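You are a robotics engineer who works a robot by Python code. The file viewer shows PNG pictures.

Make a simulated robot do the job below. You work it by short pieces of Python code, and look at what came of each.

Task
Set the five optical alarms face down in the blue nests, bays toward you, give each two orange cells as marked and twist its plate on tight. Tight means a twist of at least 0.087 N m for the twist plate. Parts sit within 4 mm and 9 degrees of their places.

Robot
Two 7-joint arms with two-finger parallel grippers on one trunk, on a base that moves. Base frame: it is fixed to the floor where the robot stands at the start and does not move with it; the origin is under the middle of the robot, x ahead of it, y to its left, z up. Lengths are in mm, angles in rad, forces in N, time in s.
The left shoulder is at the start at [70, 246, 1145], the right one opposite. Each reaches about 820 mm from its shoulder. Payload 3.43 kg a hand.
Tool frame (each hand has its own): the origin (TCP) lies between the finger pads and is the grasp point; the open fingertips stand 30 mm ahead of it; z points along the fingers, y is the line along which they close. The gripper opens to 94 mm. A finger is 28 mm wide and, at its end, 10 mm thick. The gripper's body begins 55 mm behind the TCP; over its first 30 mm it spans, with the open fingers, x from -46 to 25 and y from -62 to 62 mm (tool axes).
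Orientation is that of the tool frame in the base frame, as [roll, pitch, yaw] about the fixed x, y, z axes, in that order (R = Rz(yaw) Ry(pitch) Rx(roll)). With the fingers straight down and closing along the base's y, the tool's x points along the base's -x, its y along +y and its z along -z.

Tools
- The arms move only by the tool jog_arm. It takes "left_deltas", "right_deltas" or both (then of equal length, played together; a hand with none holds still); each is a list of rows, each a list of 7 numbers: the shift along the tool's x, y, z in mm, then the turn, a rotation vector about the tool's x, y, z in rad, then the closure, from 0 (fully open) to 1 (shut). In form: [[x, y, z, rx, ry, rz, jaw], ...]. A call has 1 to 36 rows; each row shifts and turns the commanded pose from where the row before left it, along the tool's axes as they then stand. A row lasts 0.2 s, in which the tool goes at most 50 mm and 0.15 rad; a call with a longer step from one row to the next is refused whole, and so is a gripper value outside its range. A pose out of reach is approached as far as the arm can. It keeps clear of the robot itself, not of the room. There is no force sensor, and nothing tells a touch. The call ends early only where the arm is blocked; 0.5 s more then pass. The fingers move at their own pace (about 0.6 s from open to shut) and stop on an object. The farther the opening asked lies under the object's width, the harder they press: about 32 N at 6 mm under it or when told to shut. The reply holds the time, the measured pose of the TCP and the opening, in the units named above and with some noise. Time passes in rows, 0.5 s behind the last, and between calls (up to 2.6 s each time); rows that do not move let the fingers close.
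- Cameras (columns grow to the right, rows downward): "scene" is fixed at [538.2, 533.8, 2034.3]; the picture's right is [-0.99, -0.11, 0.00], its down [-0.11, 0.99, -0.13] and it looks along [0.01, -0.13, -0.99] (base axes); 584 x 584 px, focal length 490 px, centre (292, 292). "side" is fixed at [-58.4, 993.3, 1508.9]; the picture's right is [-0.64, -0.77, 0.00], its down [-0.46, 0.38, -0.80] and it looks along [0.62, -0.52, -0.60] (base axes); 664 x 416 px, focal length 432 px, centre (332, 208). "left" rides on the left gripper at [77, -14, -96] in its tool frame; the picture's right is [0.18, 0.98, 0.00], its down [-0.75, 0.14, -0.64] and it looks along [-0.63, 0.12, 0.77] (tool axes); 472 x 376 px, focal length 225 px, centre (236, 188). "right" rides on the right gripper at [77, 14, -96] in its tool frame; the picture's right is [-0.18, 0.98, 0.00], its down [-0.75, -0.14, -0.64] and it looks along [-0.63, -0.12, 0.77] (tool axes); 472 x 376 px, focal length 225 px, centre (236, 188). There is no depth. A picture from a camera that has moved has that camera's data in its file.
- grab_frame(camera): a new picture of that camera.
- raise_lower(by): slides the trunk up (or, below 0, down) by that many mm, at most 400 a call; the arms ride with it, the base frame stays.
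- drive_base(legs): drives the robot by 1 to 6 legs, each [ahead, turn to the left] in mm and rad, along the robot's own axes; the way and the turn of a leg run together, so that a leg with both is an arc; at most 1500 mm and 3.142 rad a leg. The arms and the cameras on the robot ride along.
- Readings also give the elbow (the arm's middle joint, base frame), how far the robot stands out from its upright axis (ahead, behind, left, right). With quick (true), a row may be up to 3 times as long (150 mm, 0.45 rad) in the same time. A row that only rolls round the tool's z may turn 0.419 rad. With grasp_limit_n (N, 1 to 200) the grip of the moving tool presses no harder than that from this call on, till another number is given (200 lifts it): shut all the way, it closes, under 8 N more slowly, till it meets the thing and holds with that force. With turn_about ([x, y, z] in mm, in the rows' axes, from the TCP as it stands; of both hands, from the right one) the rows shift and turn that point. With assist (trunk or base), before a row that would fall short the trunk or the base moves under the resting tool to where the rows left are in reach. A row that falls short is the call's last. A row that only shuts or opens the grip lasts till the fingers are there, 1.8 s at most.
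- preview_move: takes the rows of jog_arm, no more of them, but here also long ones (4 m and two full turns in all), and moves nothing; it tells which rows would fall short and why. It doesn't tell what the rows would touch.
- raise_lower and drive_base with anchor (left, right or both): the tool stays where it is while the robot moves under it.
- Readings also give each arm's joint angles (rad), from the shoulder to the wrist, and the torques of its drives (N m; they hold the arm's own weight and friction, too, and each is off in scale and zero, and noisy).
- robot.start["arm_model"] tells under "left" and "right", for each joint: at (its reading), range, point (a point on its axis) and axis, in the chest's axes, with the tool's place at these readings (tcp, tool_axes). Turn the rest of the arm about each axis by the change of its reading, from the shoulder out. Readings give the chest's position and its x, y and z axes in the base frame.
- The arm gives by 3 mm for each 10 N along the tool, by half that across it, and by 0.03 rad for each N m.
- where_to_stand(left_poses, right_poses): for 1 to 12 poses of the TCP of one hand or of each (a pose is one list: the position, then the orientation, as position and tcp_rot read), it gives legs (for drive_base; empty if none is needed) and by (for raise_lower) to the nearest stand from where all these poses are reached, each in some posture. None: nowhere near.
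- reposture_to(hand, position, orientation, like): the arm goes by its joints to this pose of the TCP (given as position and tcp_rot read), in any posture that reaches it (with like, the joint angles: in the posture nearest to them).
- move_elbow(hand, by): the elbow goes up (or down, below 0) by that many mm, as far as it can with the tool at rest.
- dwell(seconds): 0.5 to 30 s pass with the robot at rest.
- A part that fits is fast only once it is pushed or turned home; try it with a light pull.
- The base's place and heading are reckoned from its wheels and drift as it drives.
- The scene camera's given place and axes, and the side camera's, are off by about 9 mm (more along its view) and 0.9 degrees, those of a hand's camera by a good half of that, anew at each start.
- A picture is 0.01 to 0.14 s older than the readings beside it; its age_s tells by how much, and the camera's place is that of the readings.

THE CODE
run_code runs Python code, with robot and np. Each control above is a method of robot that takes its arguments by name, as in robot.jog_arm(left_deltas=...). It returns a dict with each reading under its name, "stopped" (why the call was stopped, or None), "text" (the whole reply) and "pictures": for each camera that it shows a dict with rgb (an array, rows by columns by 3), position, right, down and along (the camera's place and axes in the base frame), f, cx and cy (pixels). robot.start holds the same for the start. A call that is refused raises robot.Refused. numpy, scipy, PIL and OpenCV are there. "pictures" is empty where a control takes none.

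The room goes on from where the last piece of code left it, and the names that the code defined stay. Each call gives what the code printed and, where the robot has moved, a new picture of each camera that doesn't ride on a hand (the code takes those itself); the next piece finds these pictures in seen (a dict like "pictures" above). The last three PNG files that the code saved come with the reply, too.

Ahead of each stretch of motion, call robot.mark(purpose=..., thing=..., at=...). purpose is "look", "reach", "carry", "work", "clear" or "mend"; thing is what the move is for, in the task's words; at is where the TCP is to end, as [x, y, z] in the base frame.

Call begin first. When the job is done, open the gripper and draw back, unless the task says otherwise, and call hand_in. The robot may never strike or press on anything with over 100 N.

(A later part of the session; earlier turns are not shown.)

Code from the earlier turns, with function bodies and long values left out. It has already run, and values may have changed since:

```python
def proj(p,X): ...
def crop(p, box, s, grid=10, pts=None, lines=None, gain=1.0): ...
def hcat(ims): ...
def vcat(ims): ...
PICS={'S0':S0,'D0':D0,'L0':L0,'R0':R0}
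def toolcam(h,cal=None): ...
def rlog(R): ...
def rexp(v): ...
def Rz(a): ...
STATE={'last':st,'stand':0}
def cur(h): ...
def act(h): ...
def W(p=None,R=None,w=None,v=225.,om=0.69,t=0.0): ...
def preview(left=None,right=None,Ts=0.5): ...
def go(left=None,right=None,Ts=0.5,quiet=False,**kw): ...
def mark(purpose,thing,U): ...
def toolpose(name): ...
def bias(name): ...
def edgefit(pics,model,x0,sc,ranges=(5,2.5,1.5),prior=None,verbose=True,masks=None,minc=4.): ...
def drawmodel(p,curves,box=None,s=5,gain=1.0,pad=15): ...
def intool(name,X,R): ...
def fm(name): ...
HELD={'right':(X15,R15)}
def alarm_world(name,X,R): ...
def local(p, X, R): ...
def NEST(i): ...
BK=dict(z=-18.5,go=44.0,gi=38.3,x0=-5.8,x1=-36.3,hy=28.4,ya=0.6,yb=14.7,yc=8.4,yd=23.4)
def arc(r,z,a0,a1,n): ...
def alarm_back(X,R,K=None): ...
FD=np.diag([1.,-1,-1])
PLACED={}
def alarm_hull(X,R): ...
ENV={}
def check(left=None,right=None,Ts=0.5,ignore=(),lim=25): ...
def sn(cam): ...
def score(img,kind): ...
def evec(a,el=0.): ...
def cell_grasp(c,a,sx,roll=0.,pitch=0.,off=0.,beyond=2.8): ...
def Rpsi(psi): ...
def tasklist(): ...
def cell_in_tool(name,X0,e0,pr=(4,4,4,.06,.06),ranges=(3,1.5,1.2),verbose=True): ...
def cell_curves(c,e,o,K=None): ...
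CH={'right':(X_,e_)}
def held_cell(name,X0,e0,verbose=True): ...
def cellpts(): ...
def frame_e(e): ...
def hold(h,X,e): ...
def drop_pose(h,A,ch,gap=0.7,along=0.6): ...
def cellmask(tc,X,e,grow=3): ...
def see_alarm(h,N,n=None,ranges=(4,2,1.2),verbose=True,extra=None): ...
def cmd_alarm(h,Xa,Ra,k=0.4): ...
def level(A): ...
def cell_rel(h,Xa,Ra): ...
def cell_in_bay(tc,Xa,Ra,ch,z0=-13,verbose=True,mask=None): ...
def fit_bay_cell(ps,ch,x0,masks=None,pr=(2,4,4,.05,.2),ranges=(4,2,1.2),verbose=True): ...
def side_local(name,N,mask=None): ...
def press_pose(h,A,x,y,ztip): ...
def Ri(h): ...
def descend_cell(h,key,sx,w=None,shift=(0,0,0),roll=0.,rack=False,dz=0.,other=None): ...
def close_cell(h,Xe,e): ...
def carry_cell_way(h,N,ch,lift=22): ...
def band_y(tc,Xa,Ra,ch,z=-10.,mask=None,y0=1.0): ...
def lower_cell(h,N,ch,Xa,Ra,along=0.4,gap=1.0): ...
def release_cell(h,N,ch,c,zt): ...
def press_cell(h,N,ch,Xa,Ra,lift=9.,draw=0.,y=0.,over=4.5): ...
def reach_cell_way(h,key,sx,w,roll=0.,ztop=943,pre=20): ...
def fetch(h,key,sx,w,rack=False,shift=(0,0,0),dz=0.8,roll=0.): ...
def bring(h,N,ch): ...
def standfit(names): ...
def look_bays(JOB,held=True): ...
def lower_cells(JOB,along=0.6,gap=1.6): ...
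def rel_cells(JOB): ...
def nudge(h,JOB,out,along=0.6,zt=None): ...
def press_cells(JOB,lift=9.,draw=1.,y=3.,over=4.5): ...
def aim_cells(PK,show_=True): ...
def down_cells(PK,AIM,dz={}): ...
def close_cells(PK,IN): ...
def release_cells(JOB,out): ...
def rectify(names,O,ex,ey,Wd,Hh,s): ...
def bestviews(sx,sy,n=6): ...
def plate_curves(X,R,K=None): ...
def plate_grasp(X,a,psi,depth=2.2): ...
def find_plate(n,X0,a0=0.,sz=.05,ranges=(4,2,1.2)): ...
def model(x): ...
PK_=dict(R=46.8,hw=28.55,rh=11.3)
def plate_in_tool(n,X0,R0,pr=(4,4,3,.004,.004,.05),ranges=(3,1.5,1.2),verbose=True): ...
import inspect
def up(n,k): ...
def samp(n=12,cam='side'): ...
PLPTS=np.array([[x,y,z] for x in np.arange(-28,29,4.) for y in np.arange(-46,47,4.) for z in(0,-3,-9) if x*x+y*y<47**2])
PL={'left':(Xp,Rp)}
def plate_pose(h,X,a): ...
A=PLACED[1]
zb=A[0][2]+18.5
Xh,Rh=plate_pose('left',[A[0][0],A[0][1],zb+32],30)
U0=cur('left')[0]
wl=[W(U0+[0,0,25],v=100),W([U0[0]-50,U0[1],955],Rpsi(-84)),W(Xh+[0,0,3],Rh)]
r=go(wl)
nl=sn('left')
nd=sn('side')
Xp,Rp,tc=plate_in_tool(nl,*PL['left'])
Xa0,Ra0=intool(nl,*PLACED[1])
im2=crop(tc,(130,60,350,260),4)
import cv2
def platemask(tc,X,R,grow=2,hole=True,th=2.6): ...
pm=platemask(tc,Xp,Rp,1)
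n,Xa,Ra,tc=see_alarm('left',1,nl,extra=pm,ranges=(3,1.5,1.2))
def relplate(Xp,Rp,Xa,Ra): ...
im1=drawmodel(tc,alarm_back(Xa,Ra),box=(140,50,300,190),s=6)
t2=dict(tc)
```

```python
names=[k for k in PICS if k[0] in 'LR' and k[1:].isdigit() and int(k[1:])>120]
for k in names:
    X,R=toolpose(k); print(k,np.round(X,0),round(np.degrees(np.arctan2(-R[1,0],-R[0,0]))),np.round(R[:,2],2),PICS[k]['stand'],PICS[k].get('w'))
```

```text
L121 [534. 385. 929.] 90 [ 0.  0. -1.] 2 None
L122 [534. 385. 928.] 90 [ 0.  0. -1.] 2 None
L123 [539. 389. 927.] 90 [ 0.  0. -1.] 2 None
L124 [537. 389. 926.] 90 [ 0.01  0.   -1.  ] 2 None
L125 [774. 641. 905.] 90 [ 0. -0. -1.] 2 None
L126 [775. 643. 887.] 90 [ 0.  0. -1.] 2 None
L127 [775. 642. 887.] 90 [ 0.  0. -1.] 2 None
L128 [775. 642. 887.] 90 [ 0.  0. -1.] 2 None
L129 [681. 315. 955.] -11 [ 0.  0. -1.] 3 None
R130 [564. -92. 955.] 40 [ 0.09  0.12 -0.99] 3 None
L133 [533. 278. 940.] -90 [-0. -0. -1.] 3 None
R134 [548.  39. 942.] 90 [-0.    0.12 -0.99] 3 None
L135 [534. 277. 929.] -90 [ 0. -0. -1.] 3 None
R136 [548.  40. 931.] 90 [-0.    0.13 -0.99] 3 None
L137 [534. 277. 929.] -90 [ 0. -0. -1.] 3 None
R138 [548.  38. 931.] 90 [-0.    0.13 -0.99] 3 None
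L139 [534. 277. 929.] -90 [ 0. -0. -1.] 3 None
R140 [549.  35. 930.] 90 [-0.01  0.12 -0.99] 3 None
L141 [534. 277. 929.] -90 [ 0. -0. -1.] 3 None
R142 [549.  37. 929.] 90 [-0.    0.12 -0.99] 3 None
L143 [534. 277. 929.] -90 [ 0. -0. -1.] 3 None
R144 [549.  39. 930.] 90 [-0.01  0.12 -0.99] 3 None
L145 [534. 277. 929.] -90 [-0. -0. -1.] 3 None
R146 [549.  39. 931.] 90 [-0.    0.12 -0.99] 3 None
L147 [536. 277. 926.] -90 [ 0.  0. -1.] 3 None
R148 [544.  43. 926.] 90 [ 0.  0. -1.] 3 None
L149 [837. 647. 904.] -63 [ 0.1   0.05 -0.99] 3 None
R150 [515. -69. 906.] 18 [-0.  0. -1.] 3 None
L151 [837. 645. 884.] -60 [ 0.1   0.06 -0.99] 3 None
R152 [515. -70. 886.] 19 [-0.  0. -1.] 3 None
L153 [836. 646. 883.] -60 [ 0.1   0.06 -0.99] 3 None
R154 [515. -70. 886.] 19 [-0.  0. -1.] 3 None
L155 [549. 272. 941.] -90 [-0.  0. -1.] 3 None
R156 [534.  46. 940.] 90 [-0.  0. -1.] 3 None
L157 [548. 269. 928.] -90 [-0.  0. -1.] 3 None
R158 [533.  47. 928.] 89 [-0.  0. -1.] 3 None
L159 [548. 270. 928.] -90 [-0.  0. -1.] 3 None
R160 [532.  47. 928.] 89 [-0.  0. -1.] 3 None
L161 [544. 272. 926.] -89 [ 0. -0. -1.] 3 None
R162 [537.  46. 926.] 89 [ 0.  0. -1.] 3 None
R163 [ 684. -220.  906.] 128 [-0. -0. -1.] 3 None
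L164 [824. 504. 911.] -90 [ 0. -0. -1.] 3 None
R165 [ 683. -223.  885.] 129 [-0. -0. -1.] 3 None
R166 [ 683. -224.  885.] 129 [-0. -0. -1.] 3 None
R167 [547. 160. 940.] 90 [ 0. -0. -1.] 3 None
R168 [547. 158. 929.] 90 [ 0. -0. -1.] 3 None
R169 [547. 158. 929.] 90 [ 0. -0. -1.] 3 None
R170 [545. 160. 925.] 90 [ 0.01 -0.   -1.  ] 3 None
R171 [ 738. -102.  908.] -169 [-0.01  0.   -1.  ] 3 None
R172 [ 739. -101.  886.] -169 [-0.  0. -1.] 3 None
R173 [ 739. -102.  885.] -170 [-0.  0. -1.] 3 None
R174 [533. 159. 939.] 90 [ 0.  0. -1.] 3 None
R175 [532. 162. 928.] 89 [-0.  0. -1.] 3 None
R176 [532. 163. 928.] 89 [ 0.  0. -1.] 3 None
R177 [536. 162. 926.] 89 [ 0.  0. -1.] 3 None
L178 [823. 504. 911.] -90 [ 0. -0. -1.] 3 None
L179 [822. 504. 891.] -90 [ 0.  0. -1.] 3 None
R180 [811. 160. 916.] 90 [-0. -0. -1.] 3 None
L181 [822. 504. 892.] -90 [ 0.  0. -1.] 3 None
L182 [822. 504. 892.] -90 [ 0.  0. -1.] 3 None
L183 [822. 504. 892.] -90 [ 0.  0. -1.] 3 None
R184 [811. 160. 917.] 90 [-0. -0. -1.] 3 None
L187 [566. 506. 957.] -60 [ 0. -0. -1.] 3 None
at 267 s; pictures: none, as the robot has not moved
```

```python
ims=[]; QQ=[]
for k,N in(('L133',3),('L155',3),('R167',4),('R174',4),('R156',5),('L161',3),('R177',4)):
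    h=PICS[k]['cam']; t=dict(toolcam(h)); t['rgb']=PICS[k]['rgb']; X0,R0=intool(k,*PLACED[N]); m=fm(k)>0
    x=edgefit([t],lambda x:alarm_back(X0+R0@x[:3],R0@rexp(x[3:])),[0]*6,[1,1,1,.02,.02,.02],masks=[m],ranges=(4,2,1.2),prior=np.array([4,4,1.5,.003,.003,.05]),verbose=False)
    X,R=X0+R0@x[:3],R0@rexp(x[3:]); q=local(t,X,R); q['rgb']=t['rgb']; QQ.append((k,q,m)); print(k,np.round(x,2))
    cs=[arc(48.2,-18.5,0,360,120),arc(50.5,-12,0,360,120)]
    if len(ims)<4: ims.append(drawmodel(q,cs,s=4,pad=8))
vcat([hcat(ims[:2]),hcat(ims[2:])]).save('a.png')
```

```text
L133 [ 0.49 -0.26 -0.3   0.   -0.    0.01]
L155 [ 1.07  1.38 -0.16  0.   -0.   -0.  ]
R167 [-0.68  1.01 -0.37 -0.   -0.   -0.  ]
R174 [-0.7   0.28 -0.28  0.   -0.    0.01]
R156 [ 1.17 -0.76 -0.21  0.   -0.   -0.  ]
L161 [-0.32 -0.14 -0.02  0.   -0.    0.  ]
R177 [ 0.05 -0.05 -0.32  0.   -0.    0.01]
at 267 s; pictures: a.png
```

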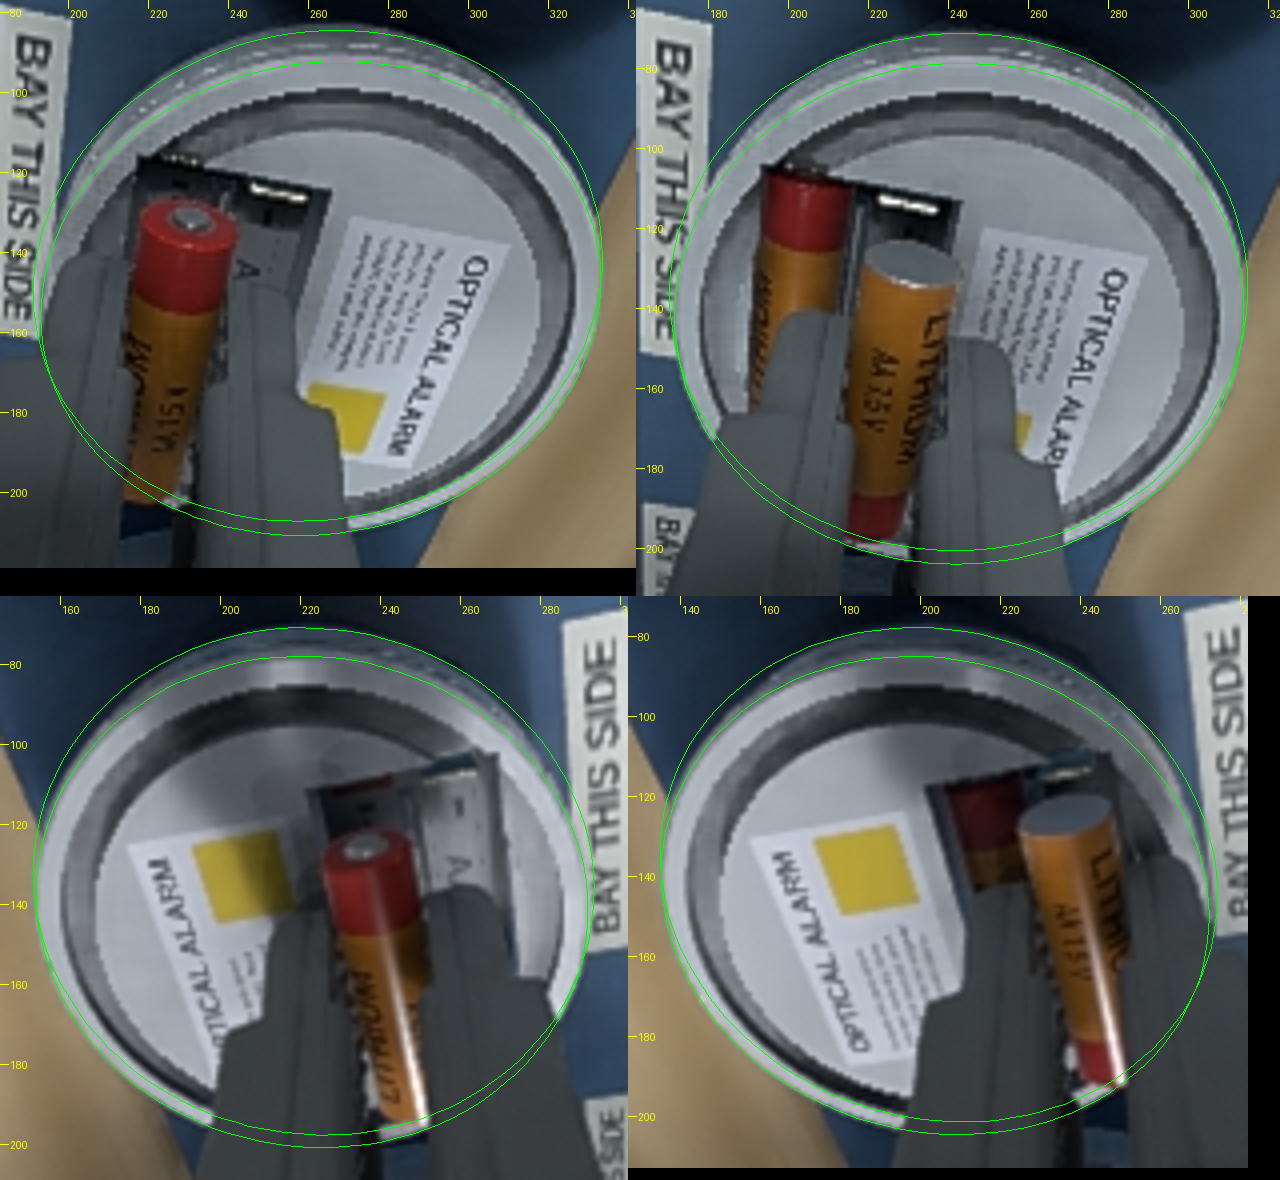

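```python
def sil(cam,r1,r2,z2,z1=-18.5,n=120):
    """outline points of the alarm for a camera at 'cam' (alarm axes): top edge on the far side, lower circle on the near side"""
    a=np.linspace(0,2*np.pi,n,endpoint=False)+np.arctan2(cam[1],cam[0])+np.pi
    d=np.hypot(cam[0],cam[1]); c=np.cos(a-np.arctan2(cam[1],cam[0]))*d
    near=c>60; far=c<40
    p=lambda r,z,a:np.stack([r*np.cos(a),r*np.sin(a),0*a+z],1)
    i=np.where(near)[0]; k=np.r_[np.where(far&(np.arange(n)>n/2))[0],np.where(far&(np.arange(n)<=n/2))[0]]
    return ([p(r2,z2,a[i])] if len(i)>3 else [])+[p(r1,z1,a[k])]
pics=[q for k,q,m in QQ]; ms=[m for k,q,m in QQ]
x=edgefit(pics,lambda x:[(c,'rgb',0,(i,)) for i,q in enumerate(pics) for c in sil(q['position'],*x)],[48.6,50,-12],[1,1,1],masks=ms,ranges=(2,1.5,1),prior=np.array([2,2,5]))
print(x); RIM=x
x2=edgefit(pics,lambda x:[(arc(x[0],-18.5,a,a+100,40),'white',0) for a in(40,220)],[48.2],[1],masks=ms,ranges=(1.5,1),prior=np.array([2]));print(x2)
ims=[drawmodel(q,sil(q['position'],*RIM),s=4,pad=8) for q in pics[:4]]
vcat([hcat(ims[:2]),hcat(ims[2:])]).save('a.png')
```

```text
edgefit n 505 of 762 med px 0.17
[48.06194525 48.32026805 -0.89733293]
edgefit n 330 of 560 med px 0.2
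[49.01247641]
at 267 s; pictures: a.png
```

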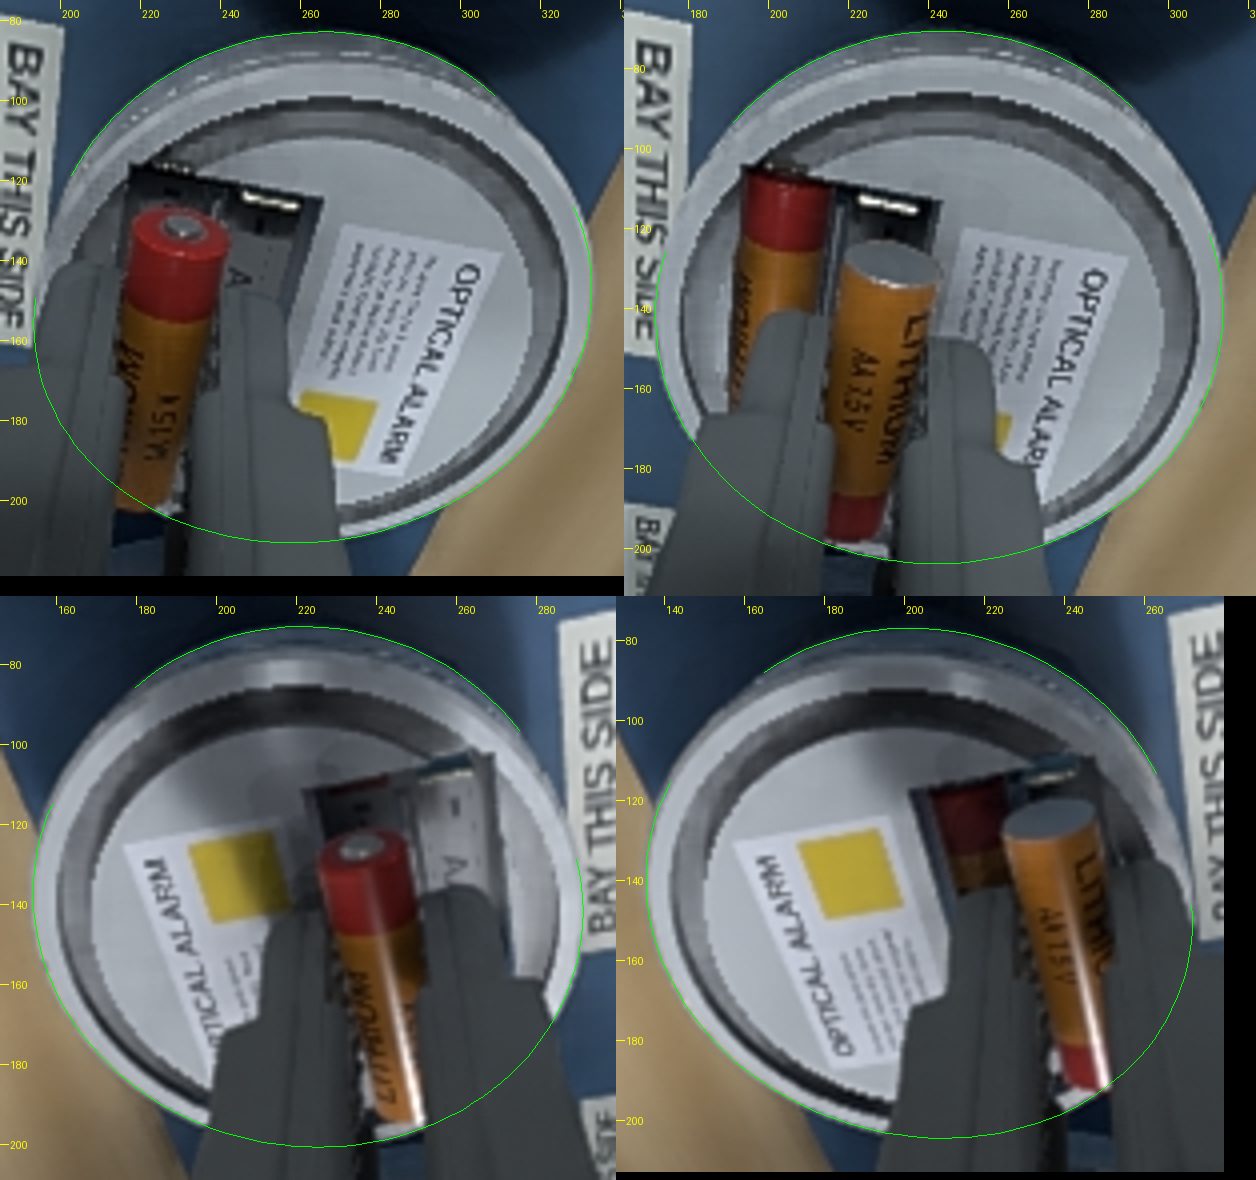

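```python
def alarm_full(X,R,cam):
    f=lambda p:X+p@R.T; z=BK['z']; c=alarm_back(X,R)
    c=c[:2]+[(f(arc(BK['go'],z,152,208,20)),'white',0)]+c[2:]
    return c+[(f(p),'rgb',0) for p in sil(cam,*RIM)]
def under(h,N,n=None,A=None,P0=None,prz=1.0,ranges=(3,1.5,1.2),pic=True,ppr=(2,2,2,.01,.01,.03),tilt=.003):
    n=n or sn(h); P0=P0 or PL[h]
    Xp,Rp,tc=plate_in_tool(n,*P0,pr=ppr,ranges=(2,1.2,1),verbose=False)
    X0,R0=intool(n,*(A or PLACED[N])); m=(fm(n)>0)|platemask(tc,Xp,Rp,1); cam=R0.T@(tc['position']-X0)
    x=edgefit([tc],lambda x:alarm_full(X0+R0@x[:3],R0@rexp(x[3:]),cam),[0]*6,[1,1,1,.02,.02,.02],masks=[m],ranges=ranges,prior=np.array([4,4,prz,tilt,tilt,.06]))
    Xa,Ra=X0+R0@x[:3],R0@rexp(x[3:]); d,a,tl=relplate(Xp,Rp,Xa,Ra); Aw=alarm_world(n,Xa,Ra); ya=np.degrees(np.arctan2(Aw[1][1,0],Aw[1][0,0]))
    print(n,h,'plate in tool',np.round(Xp,2),np.round(rlog(Rp@np.array([[0,1,0],[1,0,0],[0,0,-1.]])),3),'| plate on alarm',np.round(d,2),'yaw %.1f'%((a+90)%180-90),'tilt',np.round(tl,3),'| alarm in nest',np.round(Aw[0]-NEST(N),2),'yaw %.1f'%ya)
    o=dict(n=n,Xp=Xp,Rp=Rp,Xa=Xa,Ra=Ra,tc=tc,d=d,a=a,A=Aw,ya=ya)
    if pic:
        cs=alarm_full(Xa,Ra,cam); vis=[]
        for c in cs:
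            P2=proj(tc,c[0]); ij=np.clip(P2.astype(int),0,[471,375]); ok=~m[ij[:,1],ij[:,0]]
            for run in np.split(np.arange(len(ok)),np.where(np.diff(ok.astype(int)))[0]+1):
                if ok[run[0]] and len(run)>1: vis.append(c[0][run])
        box=(135,50,315,235) if h=='left' else (157,50,337,235)
        o['im']=hcat([drawmodel(tc,vis+plate_curves(Xp,Rp),box=box,s=5),crop(tc,box,5,20)])
    return o
o=under('left',1,nl,A=alarm_world(nl,Xa,Ra),prz=2); o['im'].save('a.png')
```

```text
edgefit n 113 of 388 med px 0.13
L187 left plate in tool [ 0.38  0.23 25.92] [-0.014  0.003 -0.002] | plate on alarm [ 4.53  2.93 32.36] yaw 31.7 tilt [-0.009 -0.006] | alarm in nest [-0.67 -2.    5.33] yaw -1.7
at 267 s; pictures: a.png
```

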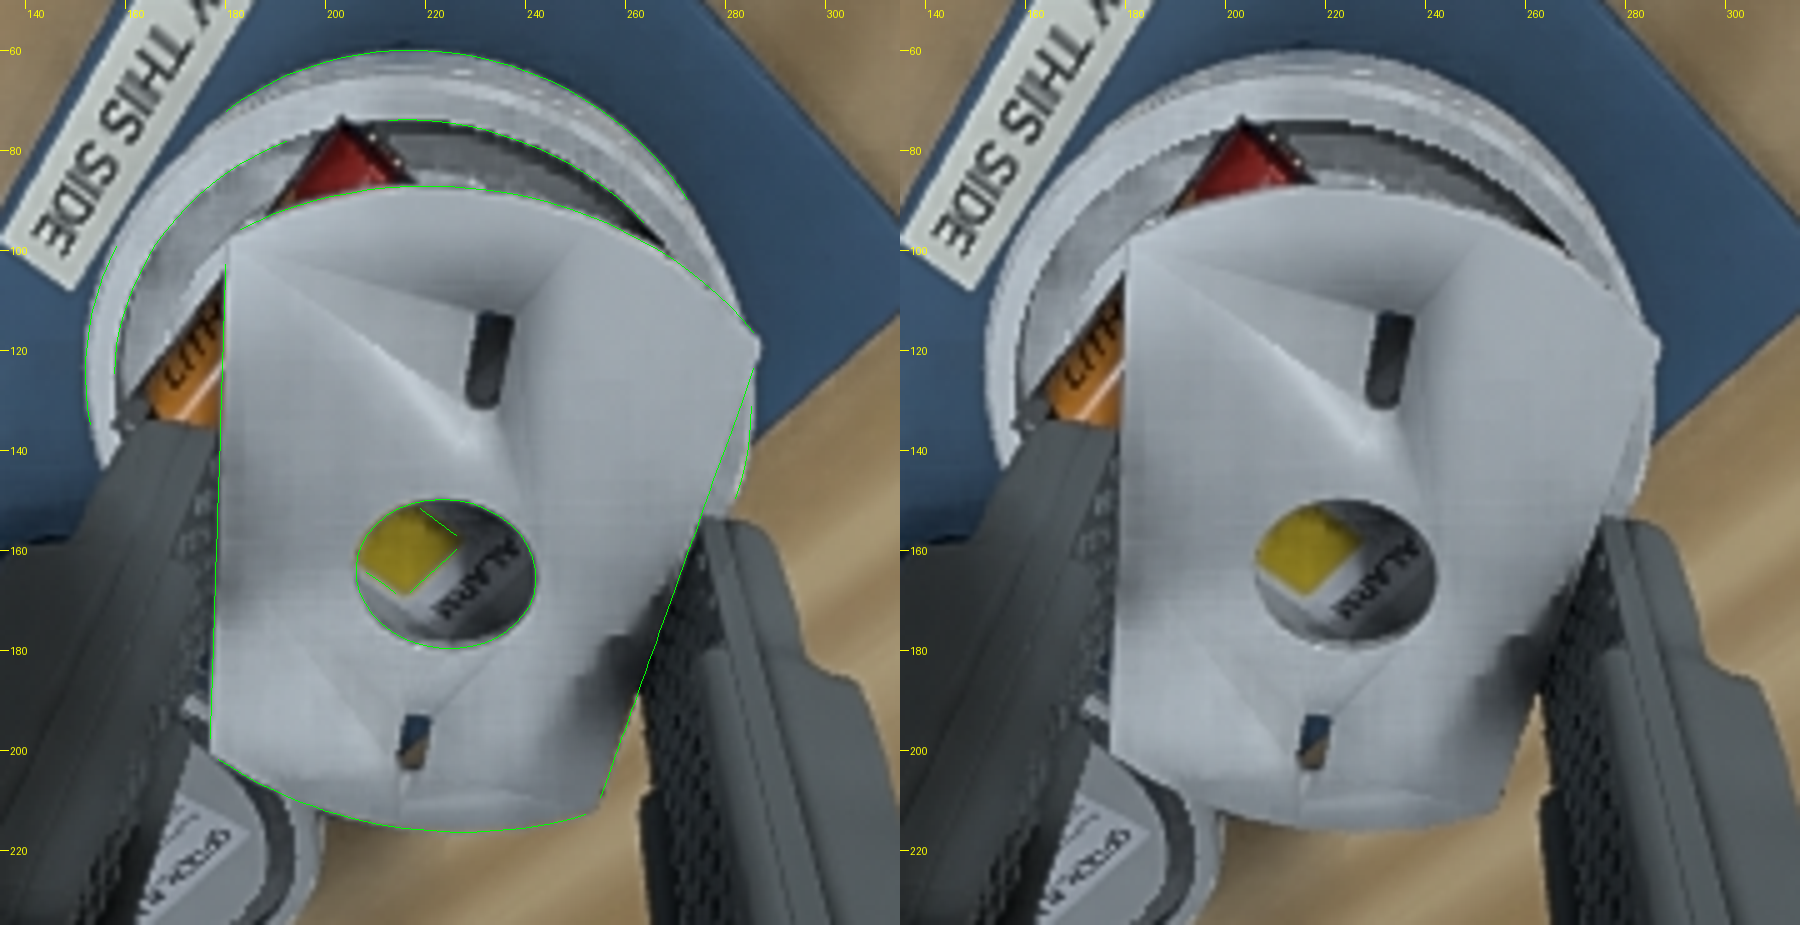

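```python
def aim(h,o,z,a=None,k=(.5,.5,1.)):
    """commanded pose that puts the plate's top centre z above the back's centre (and at yaw a on the alarm)"""
    Xc,Rc=cur(h); Xm,Rm=act(h); e=Xm-Xc
    R=Rc if a is None else Rz(np.radians(a-((o['a']+90)%180-90)))@Rc
    back=Xm+Rm@(o['Xa']+o['Ra']@[0,0,BK['z']]); Rn=R@Rc.T@Rm
    return back+[0,0,z]-Rn@o['Xp']-np.array(k)*e,R
PLACED[1]=level(o['A'])
X1,R1=aim('left',o,12.5,None,k=(.6,.6,1)); print(X1-cur('left')[0])
r=go([W(X1,R1,v=50)]); print(r['left_joint torques'])
o=under('left',1); o['im'].save('a.png')
nd=sn('side'); crop(PICS[nd],(270,230,370,330),9).save('b.png')
```

```text
[ -3.42382464  -2.00488198 -19.8632294 ]
left bench [561.3 505.2 937.3] err [ 1.4  2.5 -0.7] [-0.004  0.001 -0.002] w 56.7 q [ 2.68  1.45  0.38  2.23 -1.01 -1.72  0.2 ] elb [ 295.  705. 1170.]
right bench [810.8 159.4 916.7] err [0.3 0.1 0.3] [0. 0. 0.] w 70.0 q [ 1.57 -0.35  0.76  0.16 -0.22 -1.76 -0.6 ] elb [ 499.   38. 1126.]
t 268.7 stopped None chest [107.6, 216.8, 1143.4]
[7.91, -8.81, 7.65, -0.58, -0.12, 0.02, -0.01]
edgefit n 92 of 388 med px 0.1
L189 left plate in tool [ 0.43  0.22 25.79] [-0.012  0.003  0.   ] | plate on alarm [ 0.38  0.93 13.37] yaw 31.0 tilt [-0.009 -0.005] | alarm in nest [-0.64 -1.9   4.25] yaw -1.1
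at 269 s; pictures: scene, side, a.png, b.png
```

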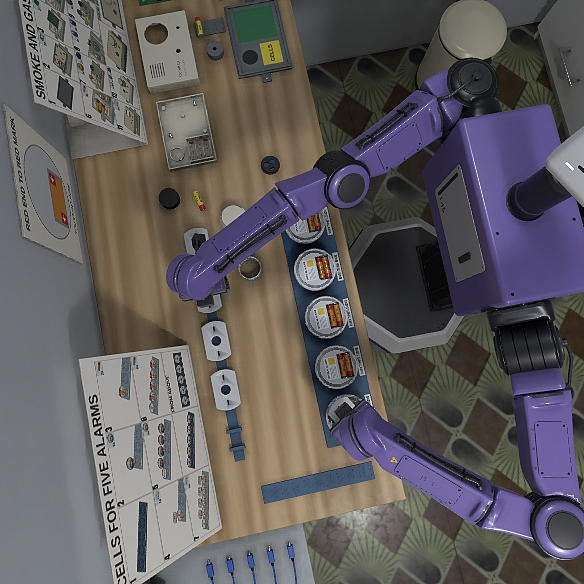

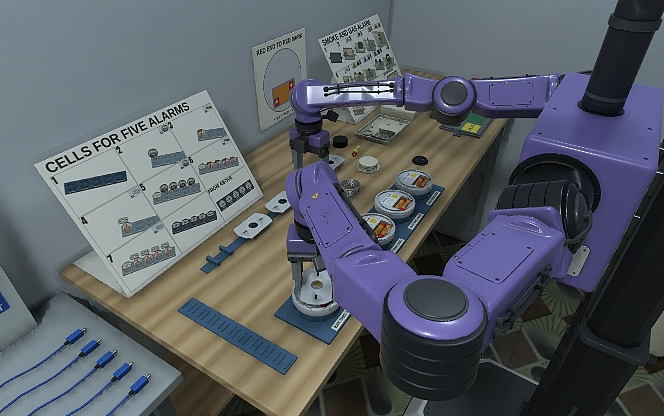

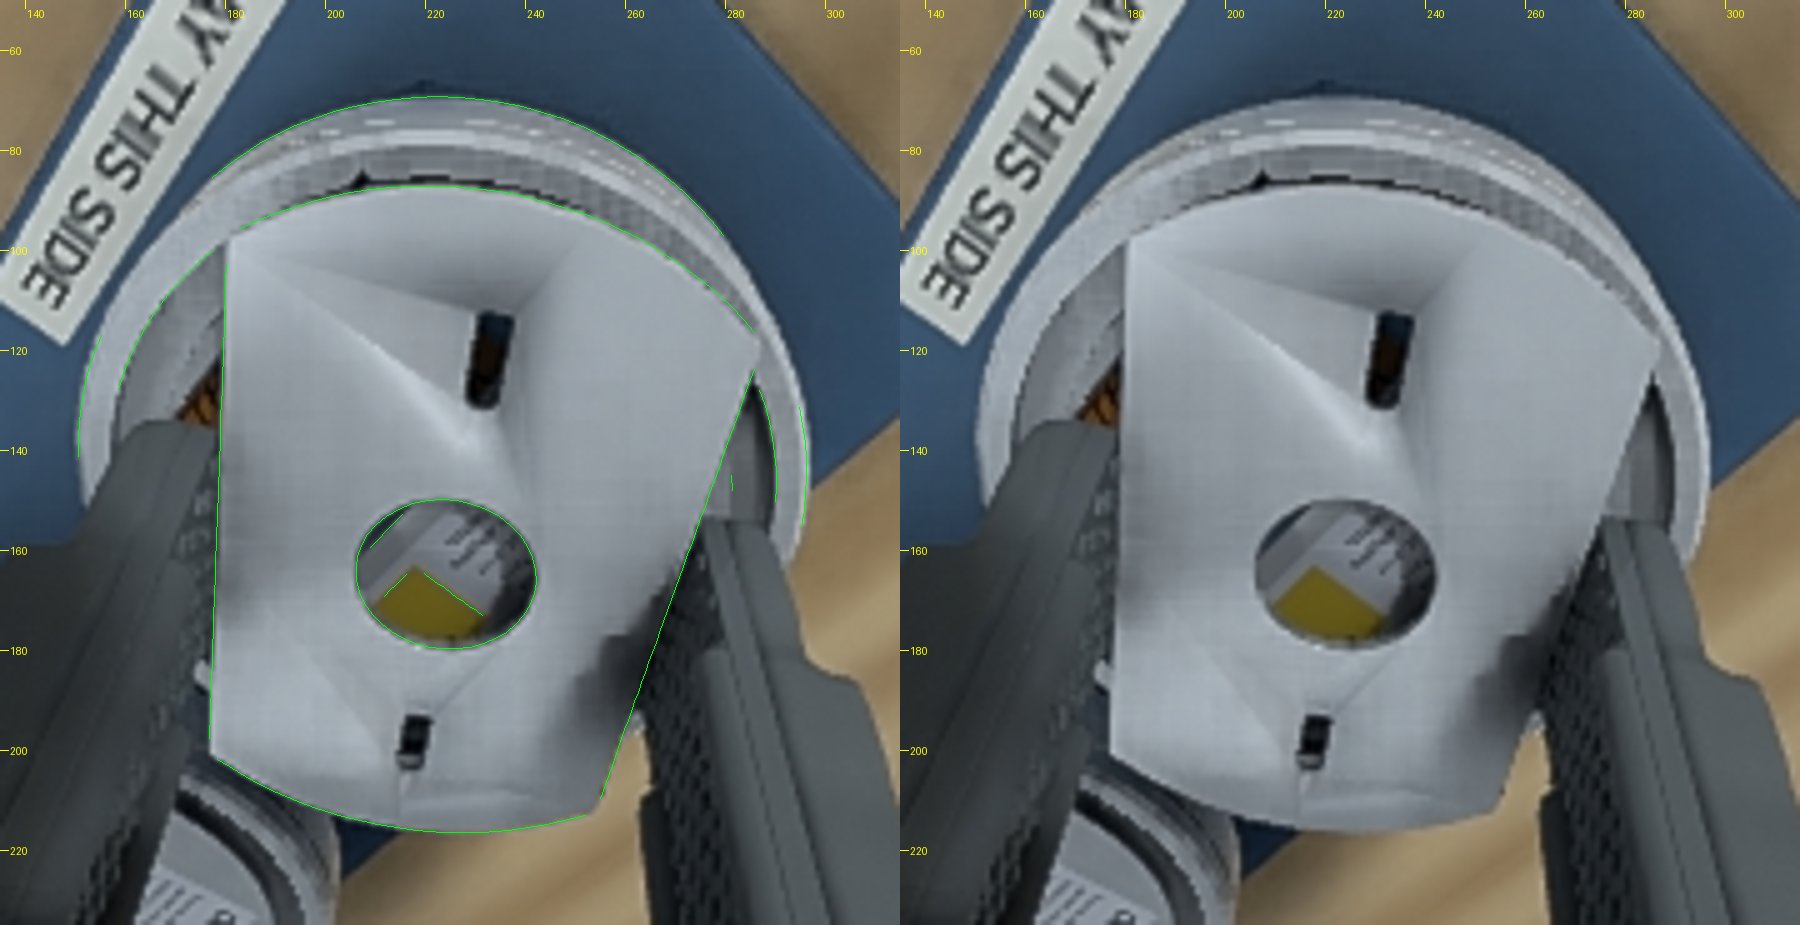

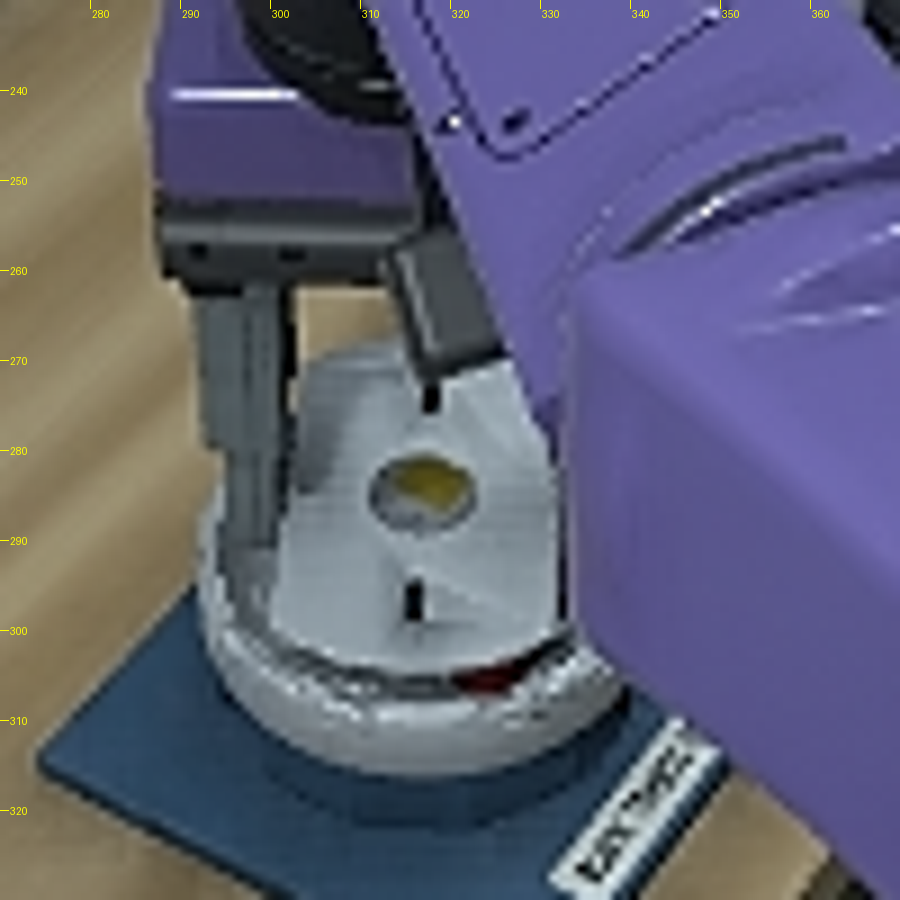

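```python
PLACED[1]=level(o['A'])
X1,R1=aim('left',o,2.5,None,k=(.9,.9,1)); print(X1-cur('left')[0])
r=go([W(X1,R1,v=25)]); print(r['left_joint torques'])
o=under('left',1); o['im'].save('a.png')
nd=sn('side'); crop(PICS[nd],(270,230,370,330),9).save('b.png')
```

```text
[ -0.27748078  -0.6631301  -10.86772537]
left bench [560.4 503.9 927.9] err [0.8 1.9 0.8] [-0.004  0.001 -0.002] w 56.7 q [ 2.65  1.44  0.37  2.23 -1.05 -1.68  0.19] elb [ 295.  705. 1173.]
right bench [810.4 159.3 916.7] err [-0.2  0.1  0.3] [0. 0. 0.] w 70.0 q [ 1.57 -0.35  0.76  0.15 -0.22 -1.76 -0.6 ] elb [ 499.   40. 1121.]
t 270.5 stopped None chest [107.3, 216.5, 1143.5]
[5.85, -9.31, 5.98, -0.45, 0.08, 0.18, -0.06]
edgefit n 91 of 388 med px 0.13
L191 left plate in tool [ 0.31  0.31 25.84] [-0.008  0.003 -0.   ] | plate on alarm [ 0.34 -0.06  3.44] yaw 30.7 tilt [-0.006 -0.001] | alarm in nest [-1.69 -3.19  4.9 ] yaw -0.8
at 270 s; pictures: scene, side, a.png, b.png
```

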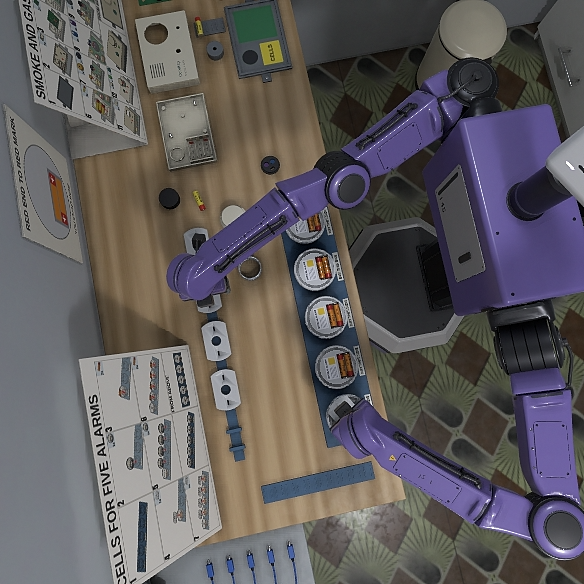

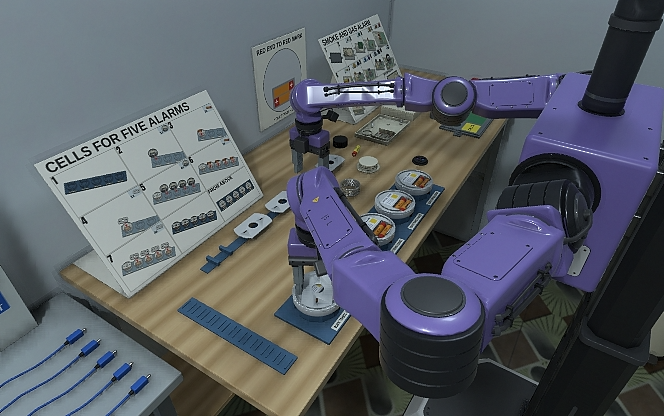

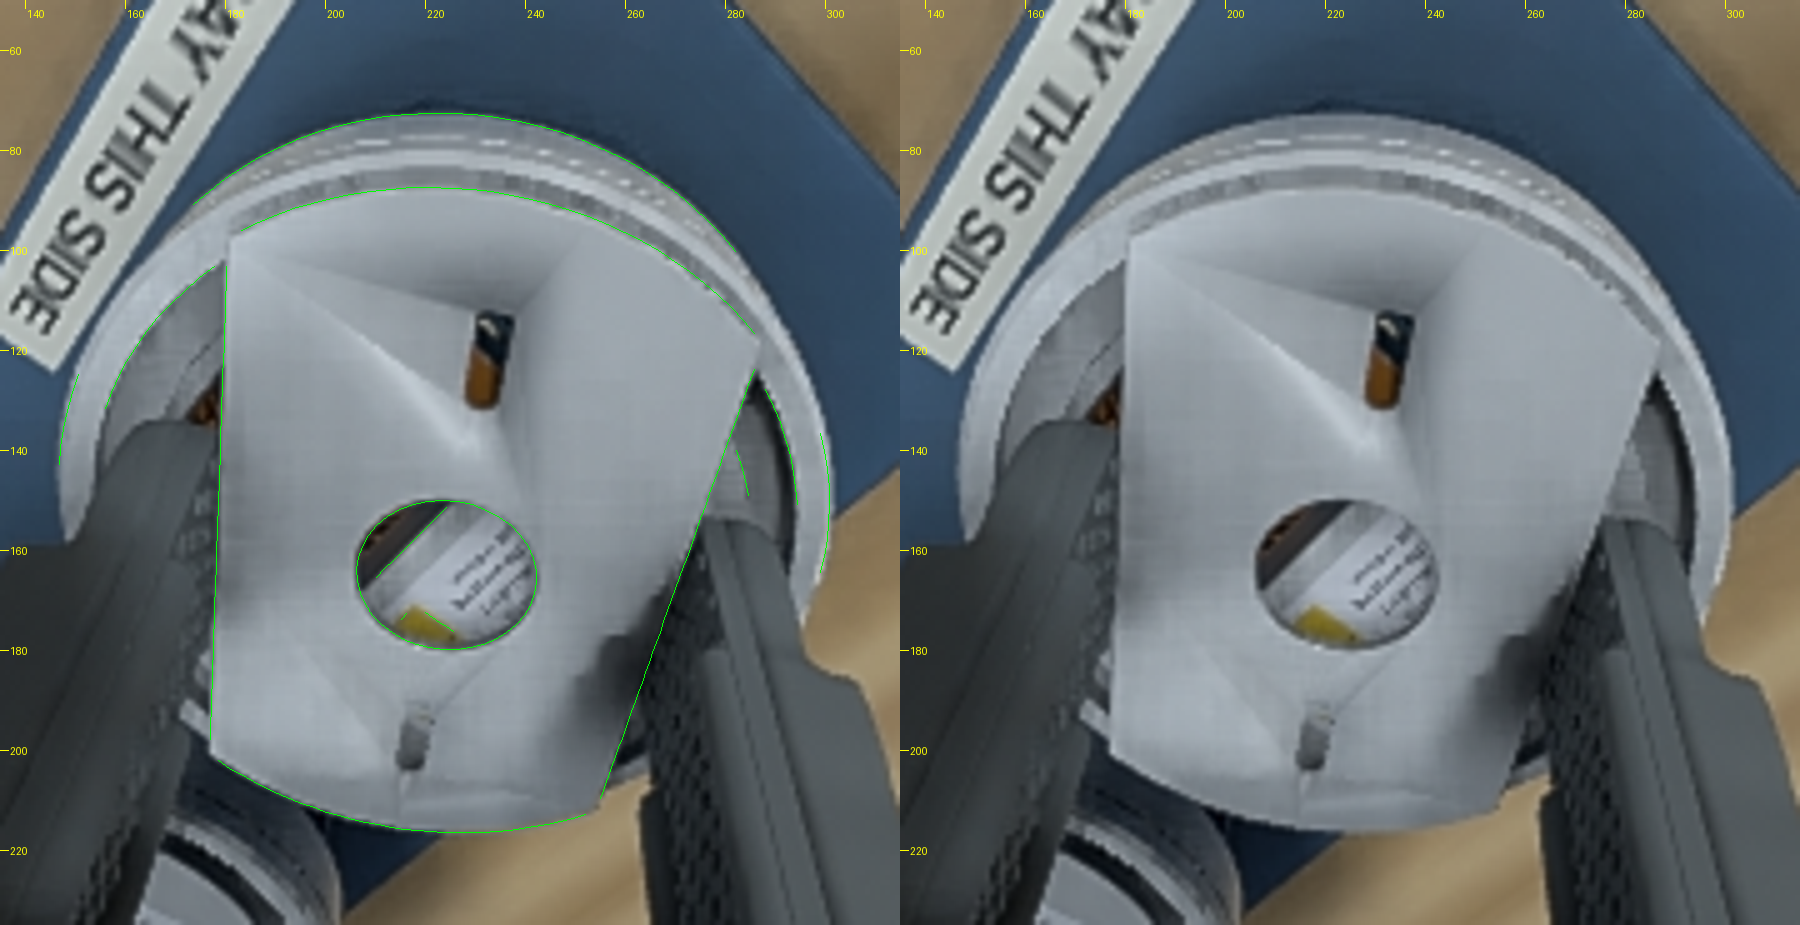

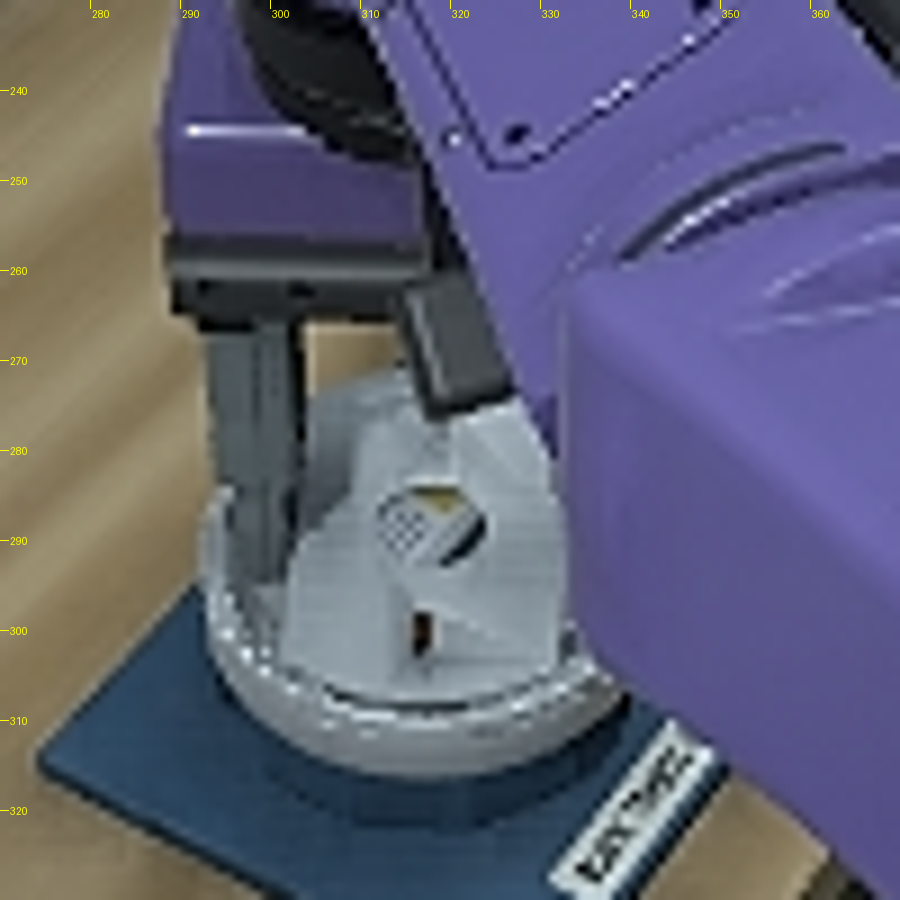

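```python
TW=[]
def twist(h,N,da,dz=0.,dxy=(0,0),om=.5,pic=True,A=None):
    Xc,Rc=cur(h); c=Xc+Rc@PL[h][0]; R=Rz(np.radians(da))@Rc
    r=go(**{h:[W(c-R@PL[h][0]+[dxy[0],dxy[1],dz],R,om=om,v=30)]},Ts=.3,quiet=True)
    return status(h,N,pic,A)
def status(h,N,pic=True,A=None):
    r=STATE['last']; Xm,Rm=act(h); Xc,Rc=cur(h); e=rlog(Rm@Rc.T)
    print(h,'psi cmd %.1f'%np.degrees(np.arctan2(-Rc[1,0],-Rc[0,0])),'err',np.round(Xm-Xc,1),np.round(e,4),'w',r[h+'_grip_width'],'tq',r[h+'_joint torques'],'t',r['time_s'])
    o=under(h,N,A=A or PLACED[N]); PLACED[N]=level(o['A']); TW.append((h,N,o['n'],o['a'],o['ya'],o['d'],e,r[h+'_joint torques']))
    if pic: o['im'].save('a.png' if h=='left' else 'c.png')
    return o
PLACED[1]=level(o['A']); PL['left']=(o['Xp'],o['Rp'])
mark('work','twist plate',cur('left')[0])
o=twist('left',1,-16,dz=0.3)
```

```text
left psi cmd -76.0 err [0.5 0.1 0.1] [-0.0018 -0.0011  0.0031] w 56.7 tq [5.81, -8.31, 5.37, 0.4, 0.32, -0.17, -0.17] t 271.8
edgefit n 87 of 386 med px 0.11
L193 left plate in tool [ 0.35  0.2  25.8 ] [-0.015  0.002  0.001] | plate on alarm [-0.08 -0.48  3.44] yaw 20.2 tilt [-0.014 -0.005] | alarm in nest [-0.53 -2.92  4.05] yaw -6.0
at 272 s; pictures: scene, side, a.png
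```

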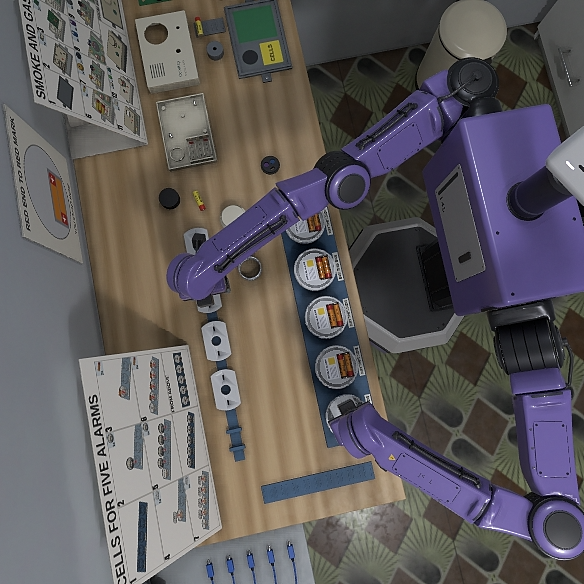

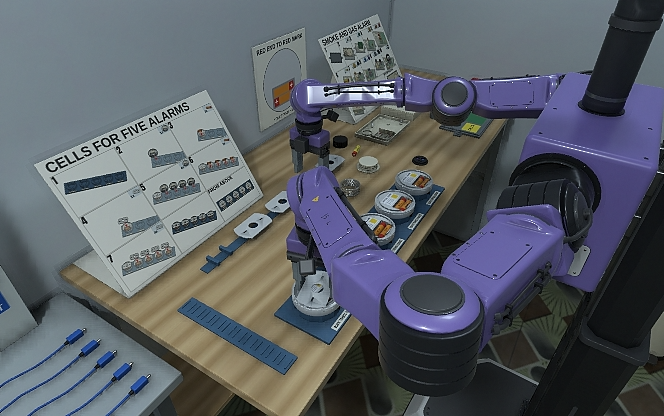

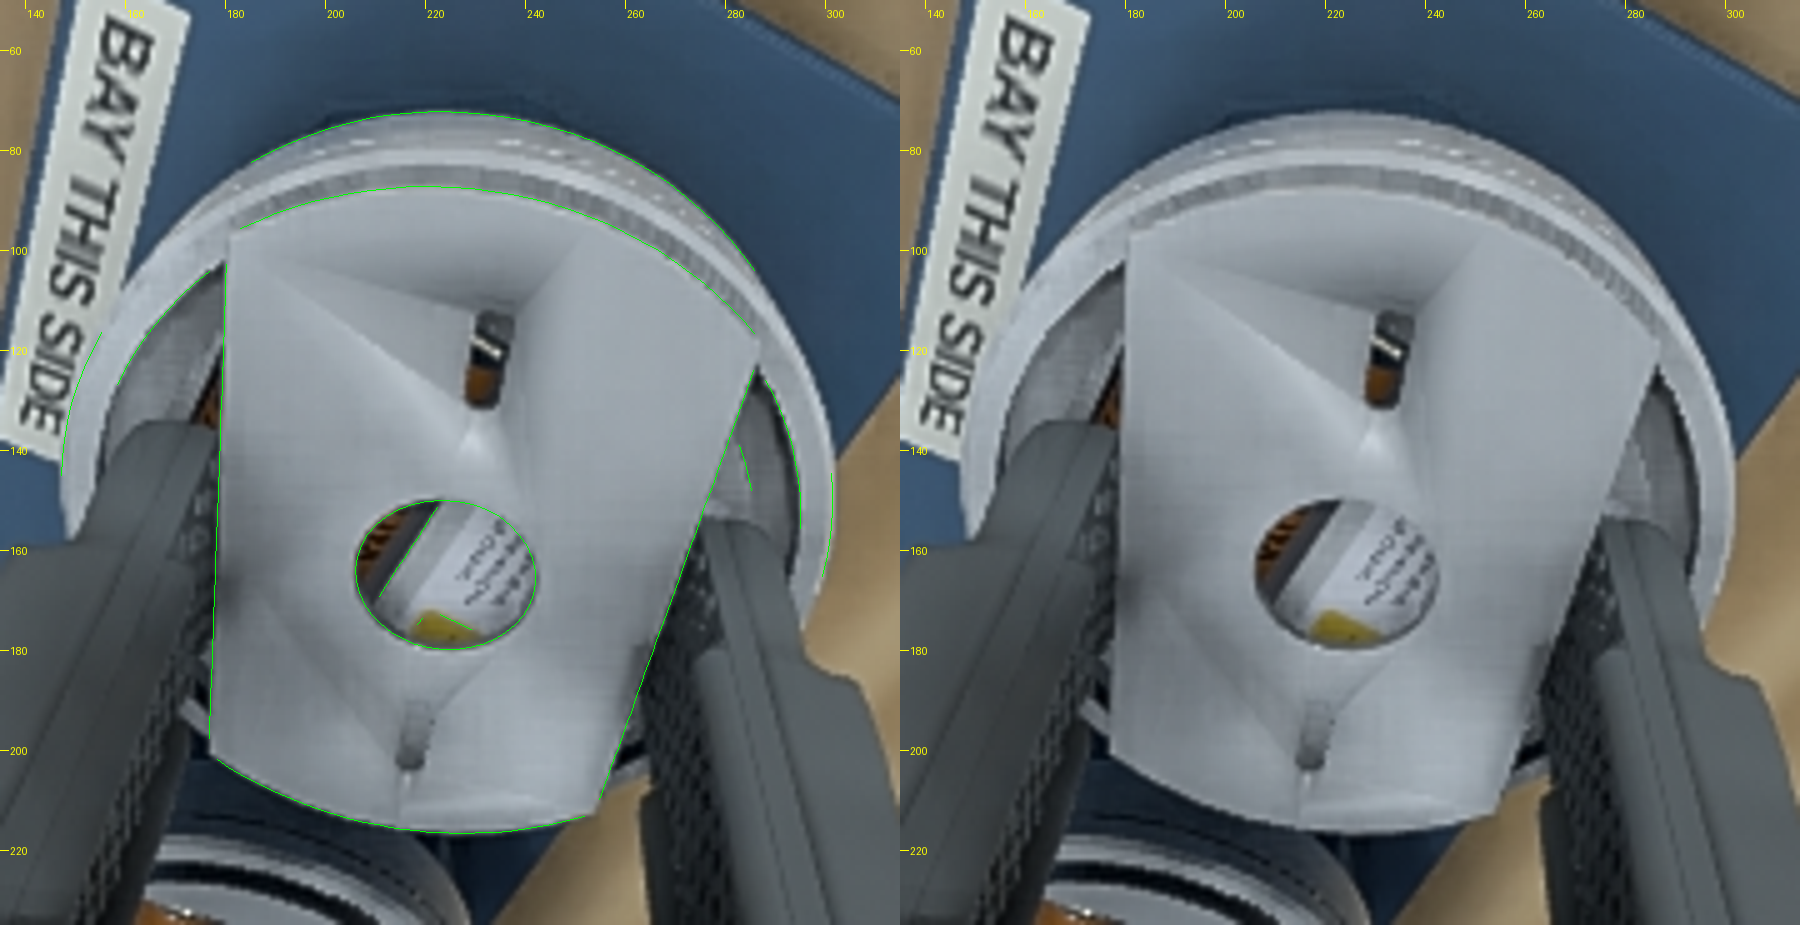

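```python
o=twist('left',1,-16,dz=0.2)
```

```text
left psi cmd -92.0 err [ 0.4 -0.2 -0.1] [ 0.0009 -0.0016  0.0054] w 56.7 tq [4.73, -8.5, 4.98, 1.31, 0.89, 0.02, -0.28] t 273.3
edgefit n 86 of 386 med px 0.12
L194 left plate in tool [ 0.36  0.21 25.79] [-0.017  0.002 -0.002] | plate on alarm [-0.07 -0.57  3.49] yaw 4.7 tilt [-0.019 -0.004] | alarm in nest [-0.88 -2.61  4.81] yaw -6.2
at 273 s; pictures: scene, side, a.png
```

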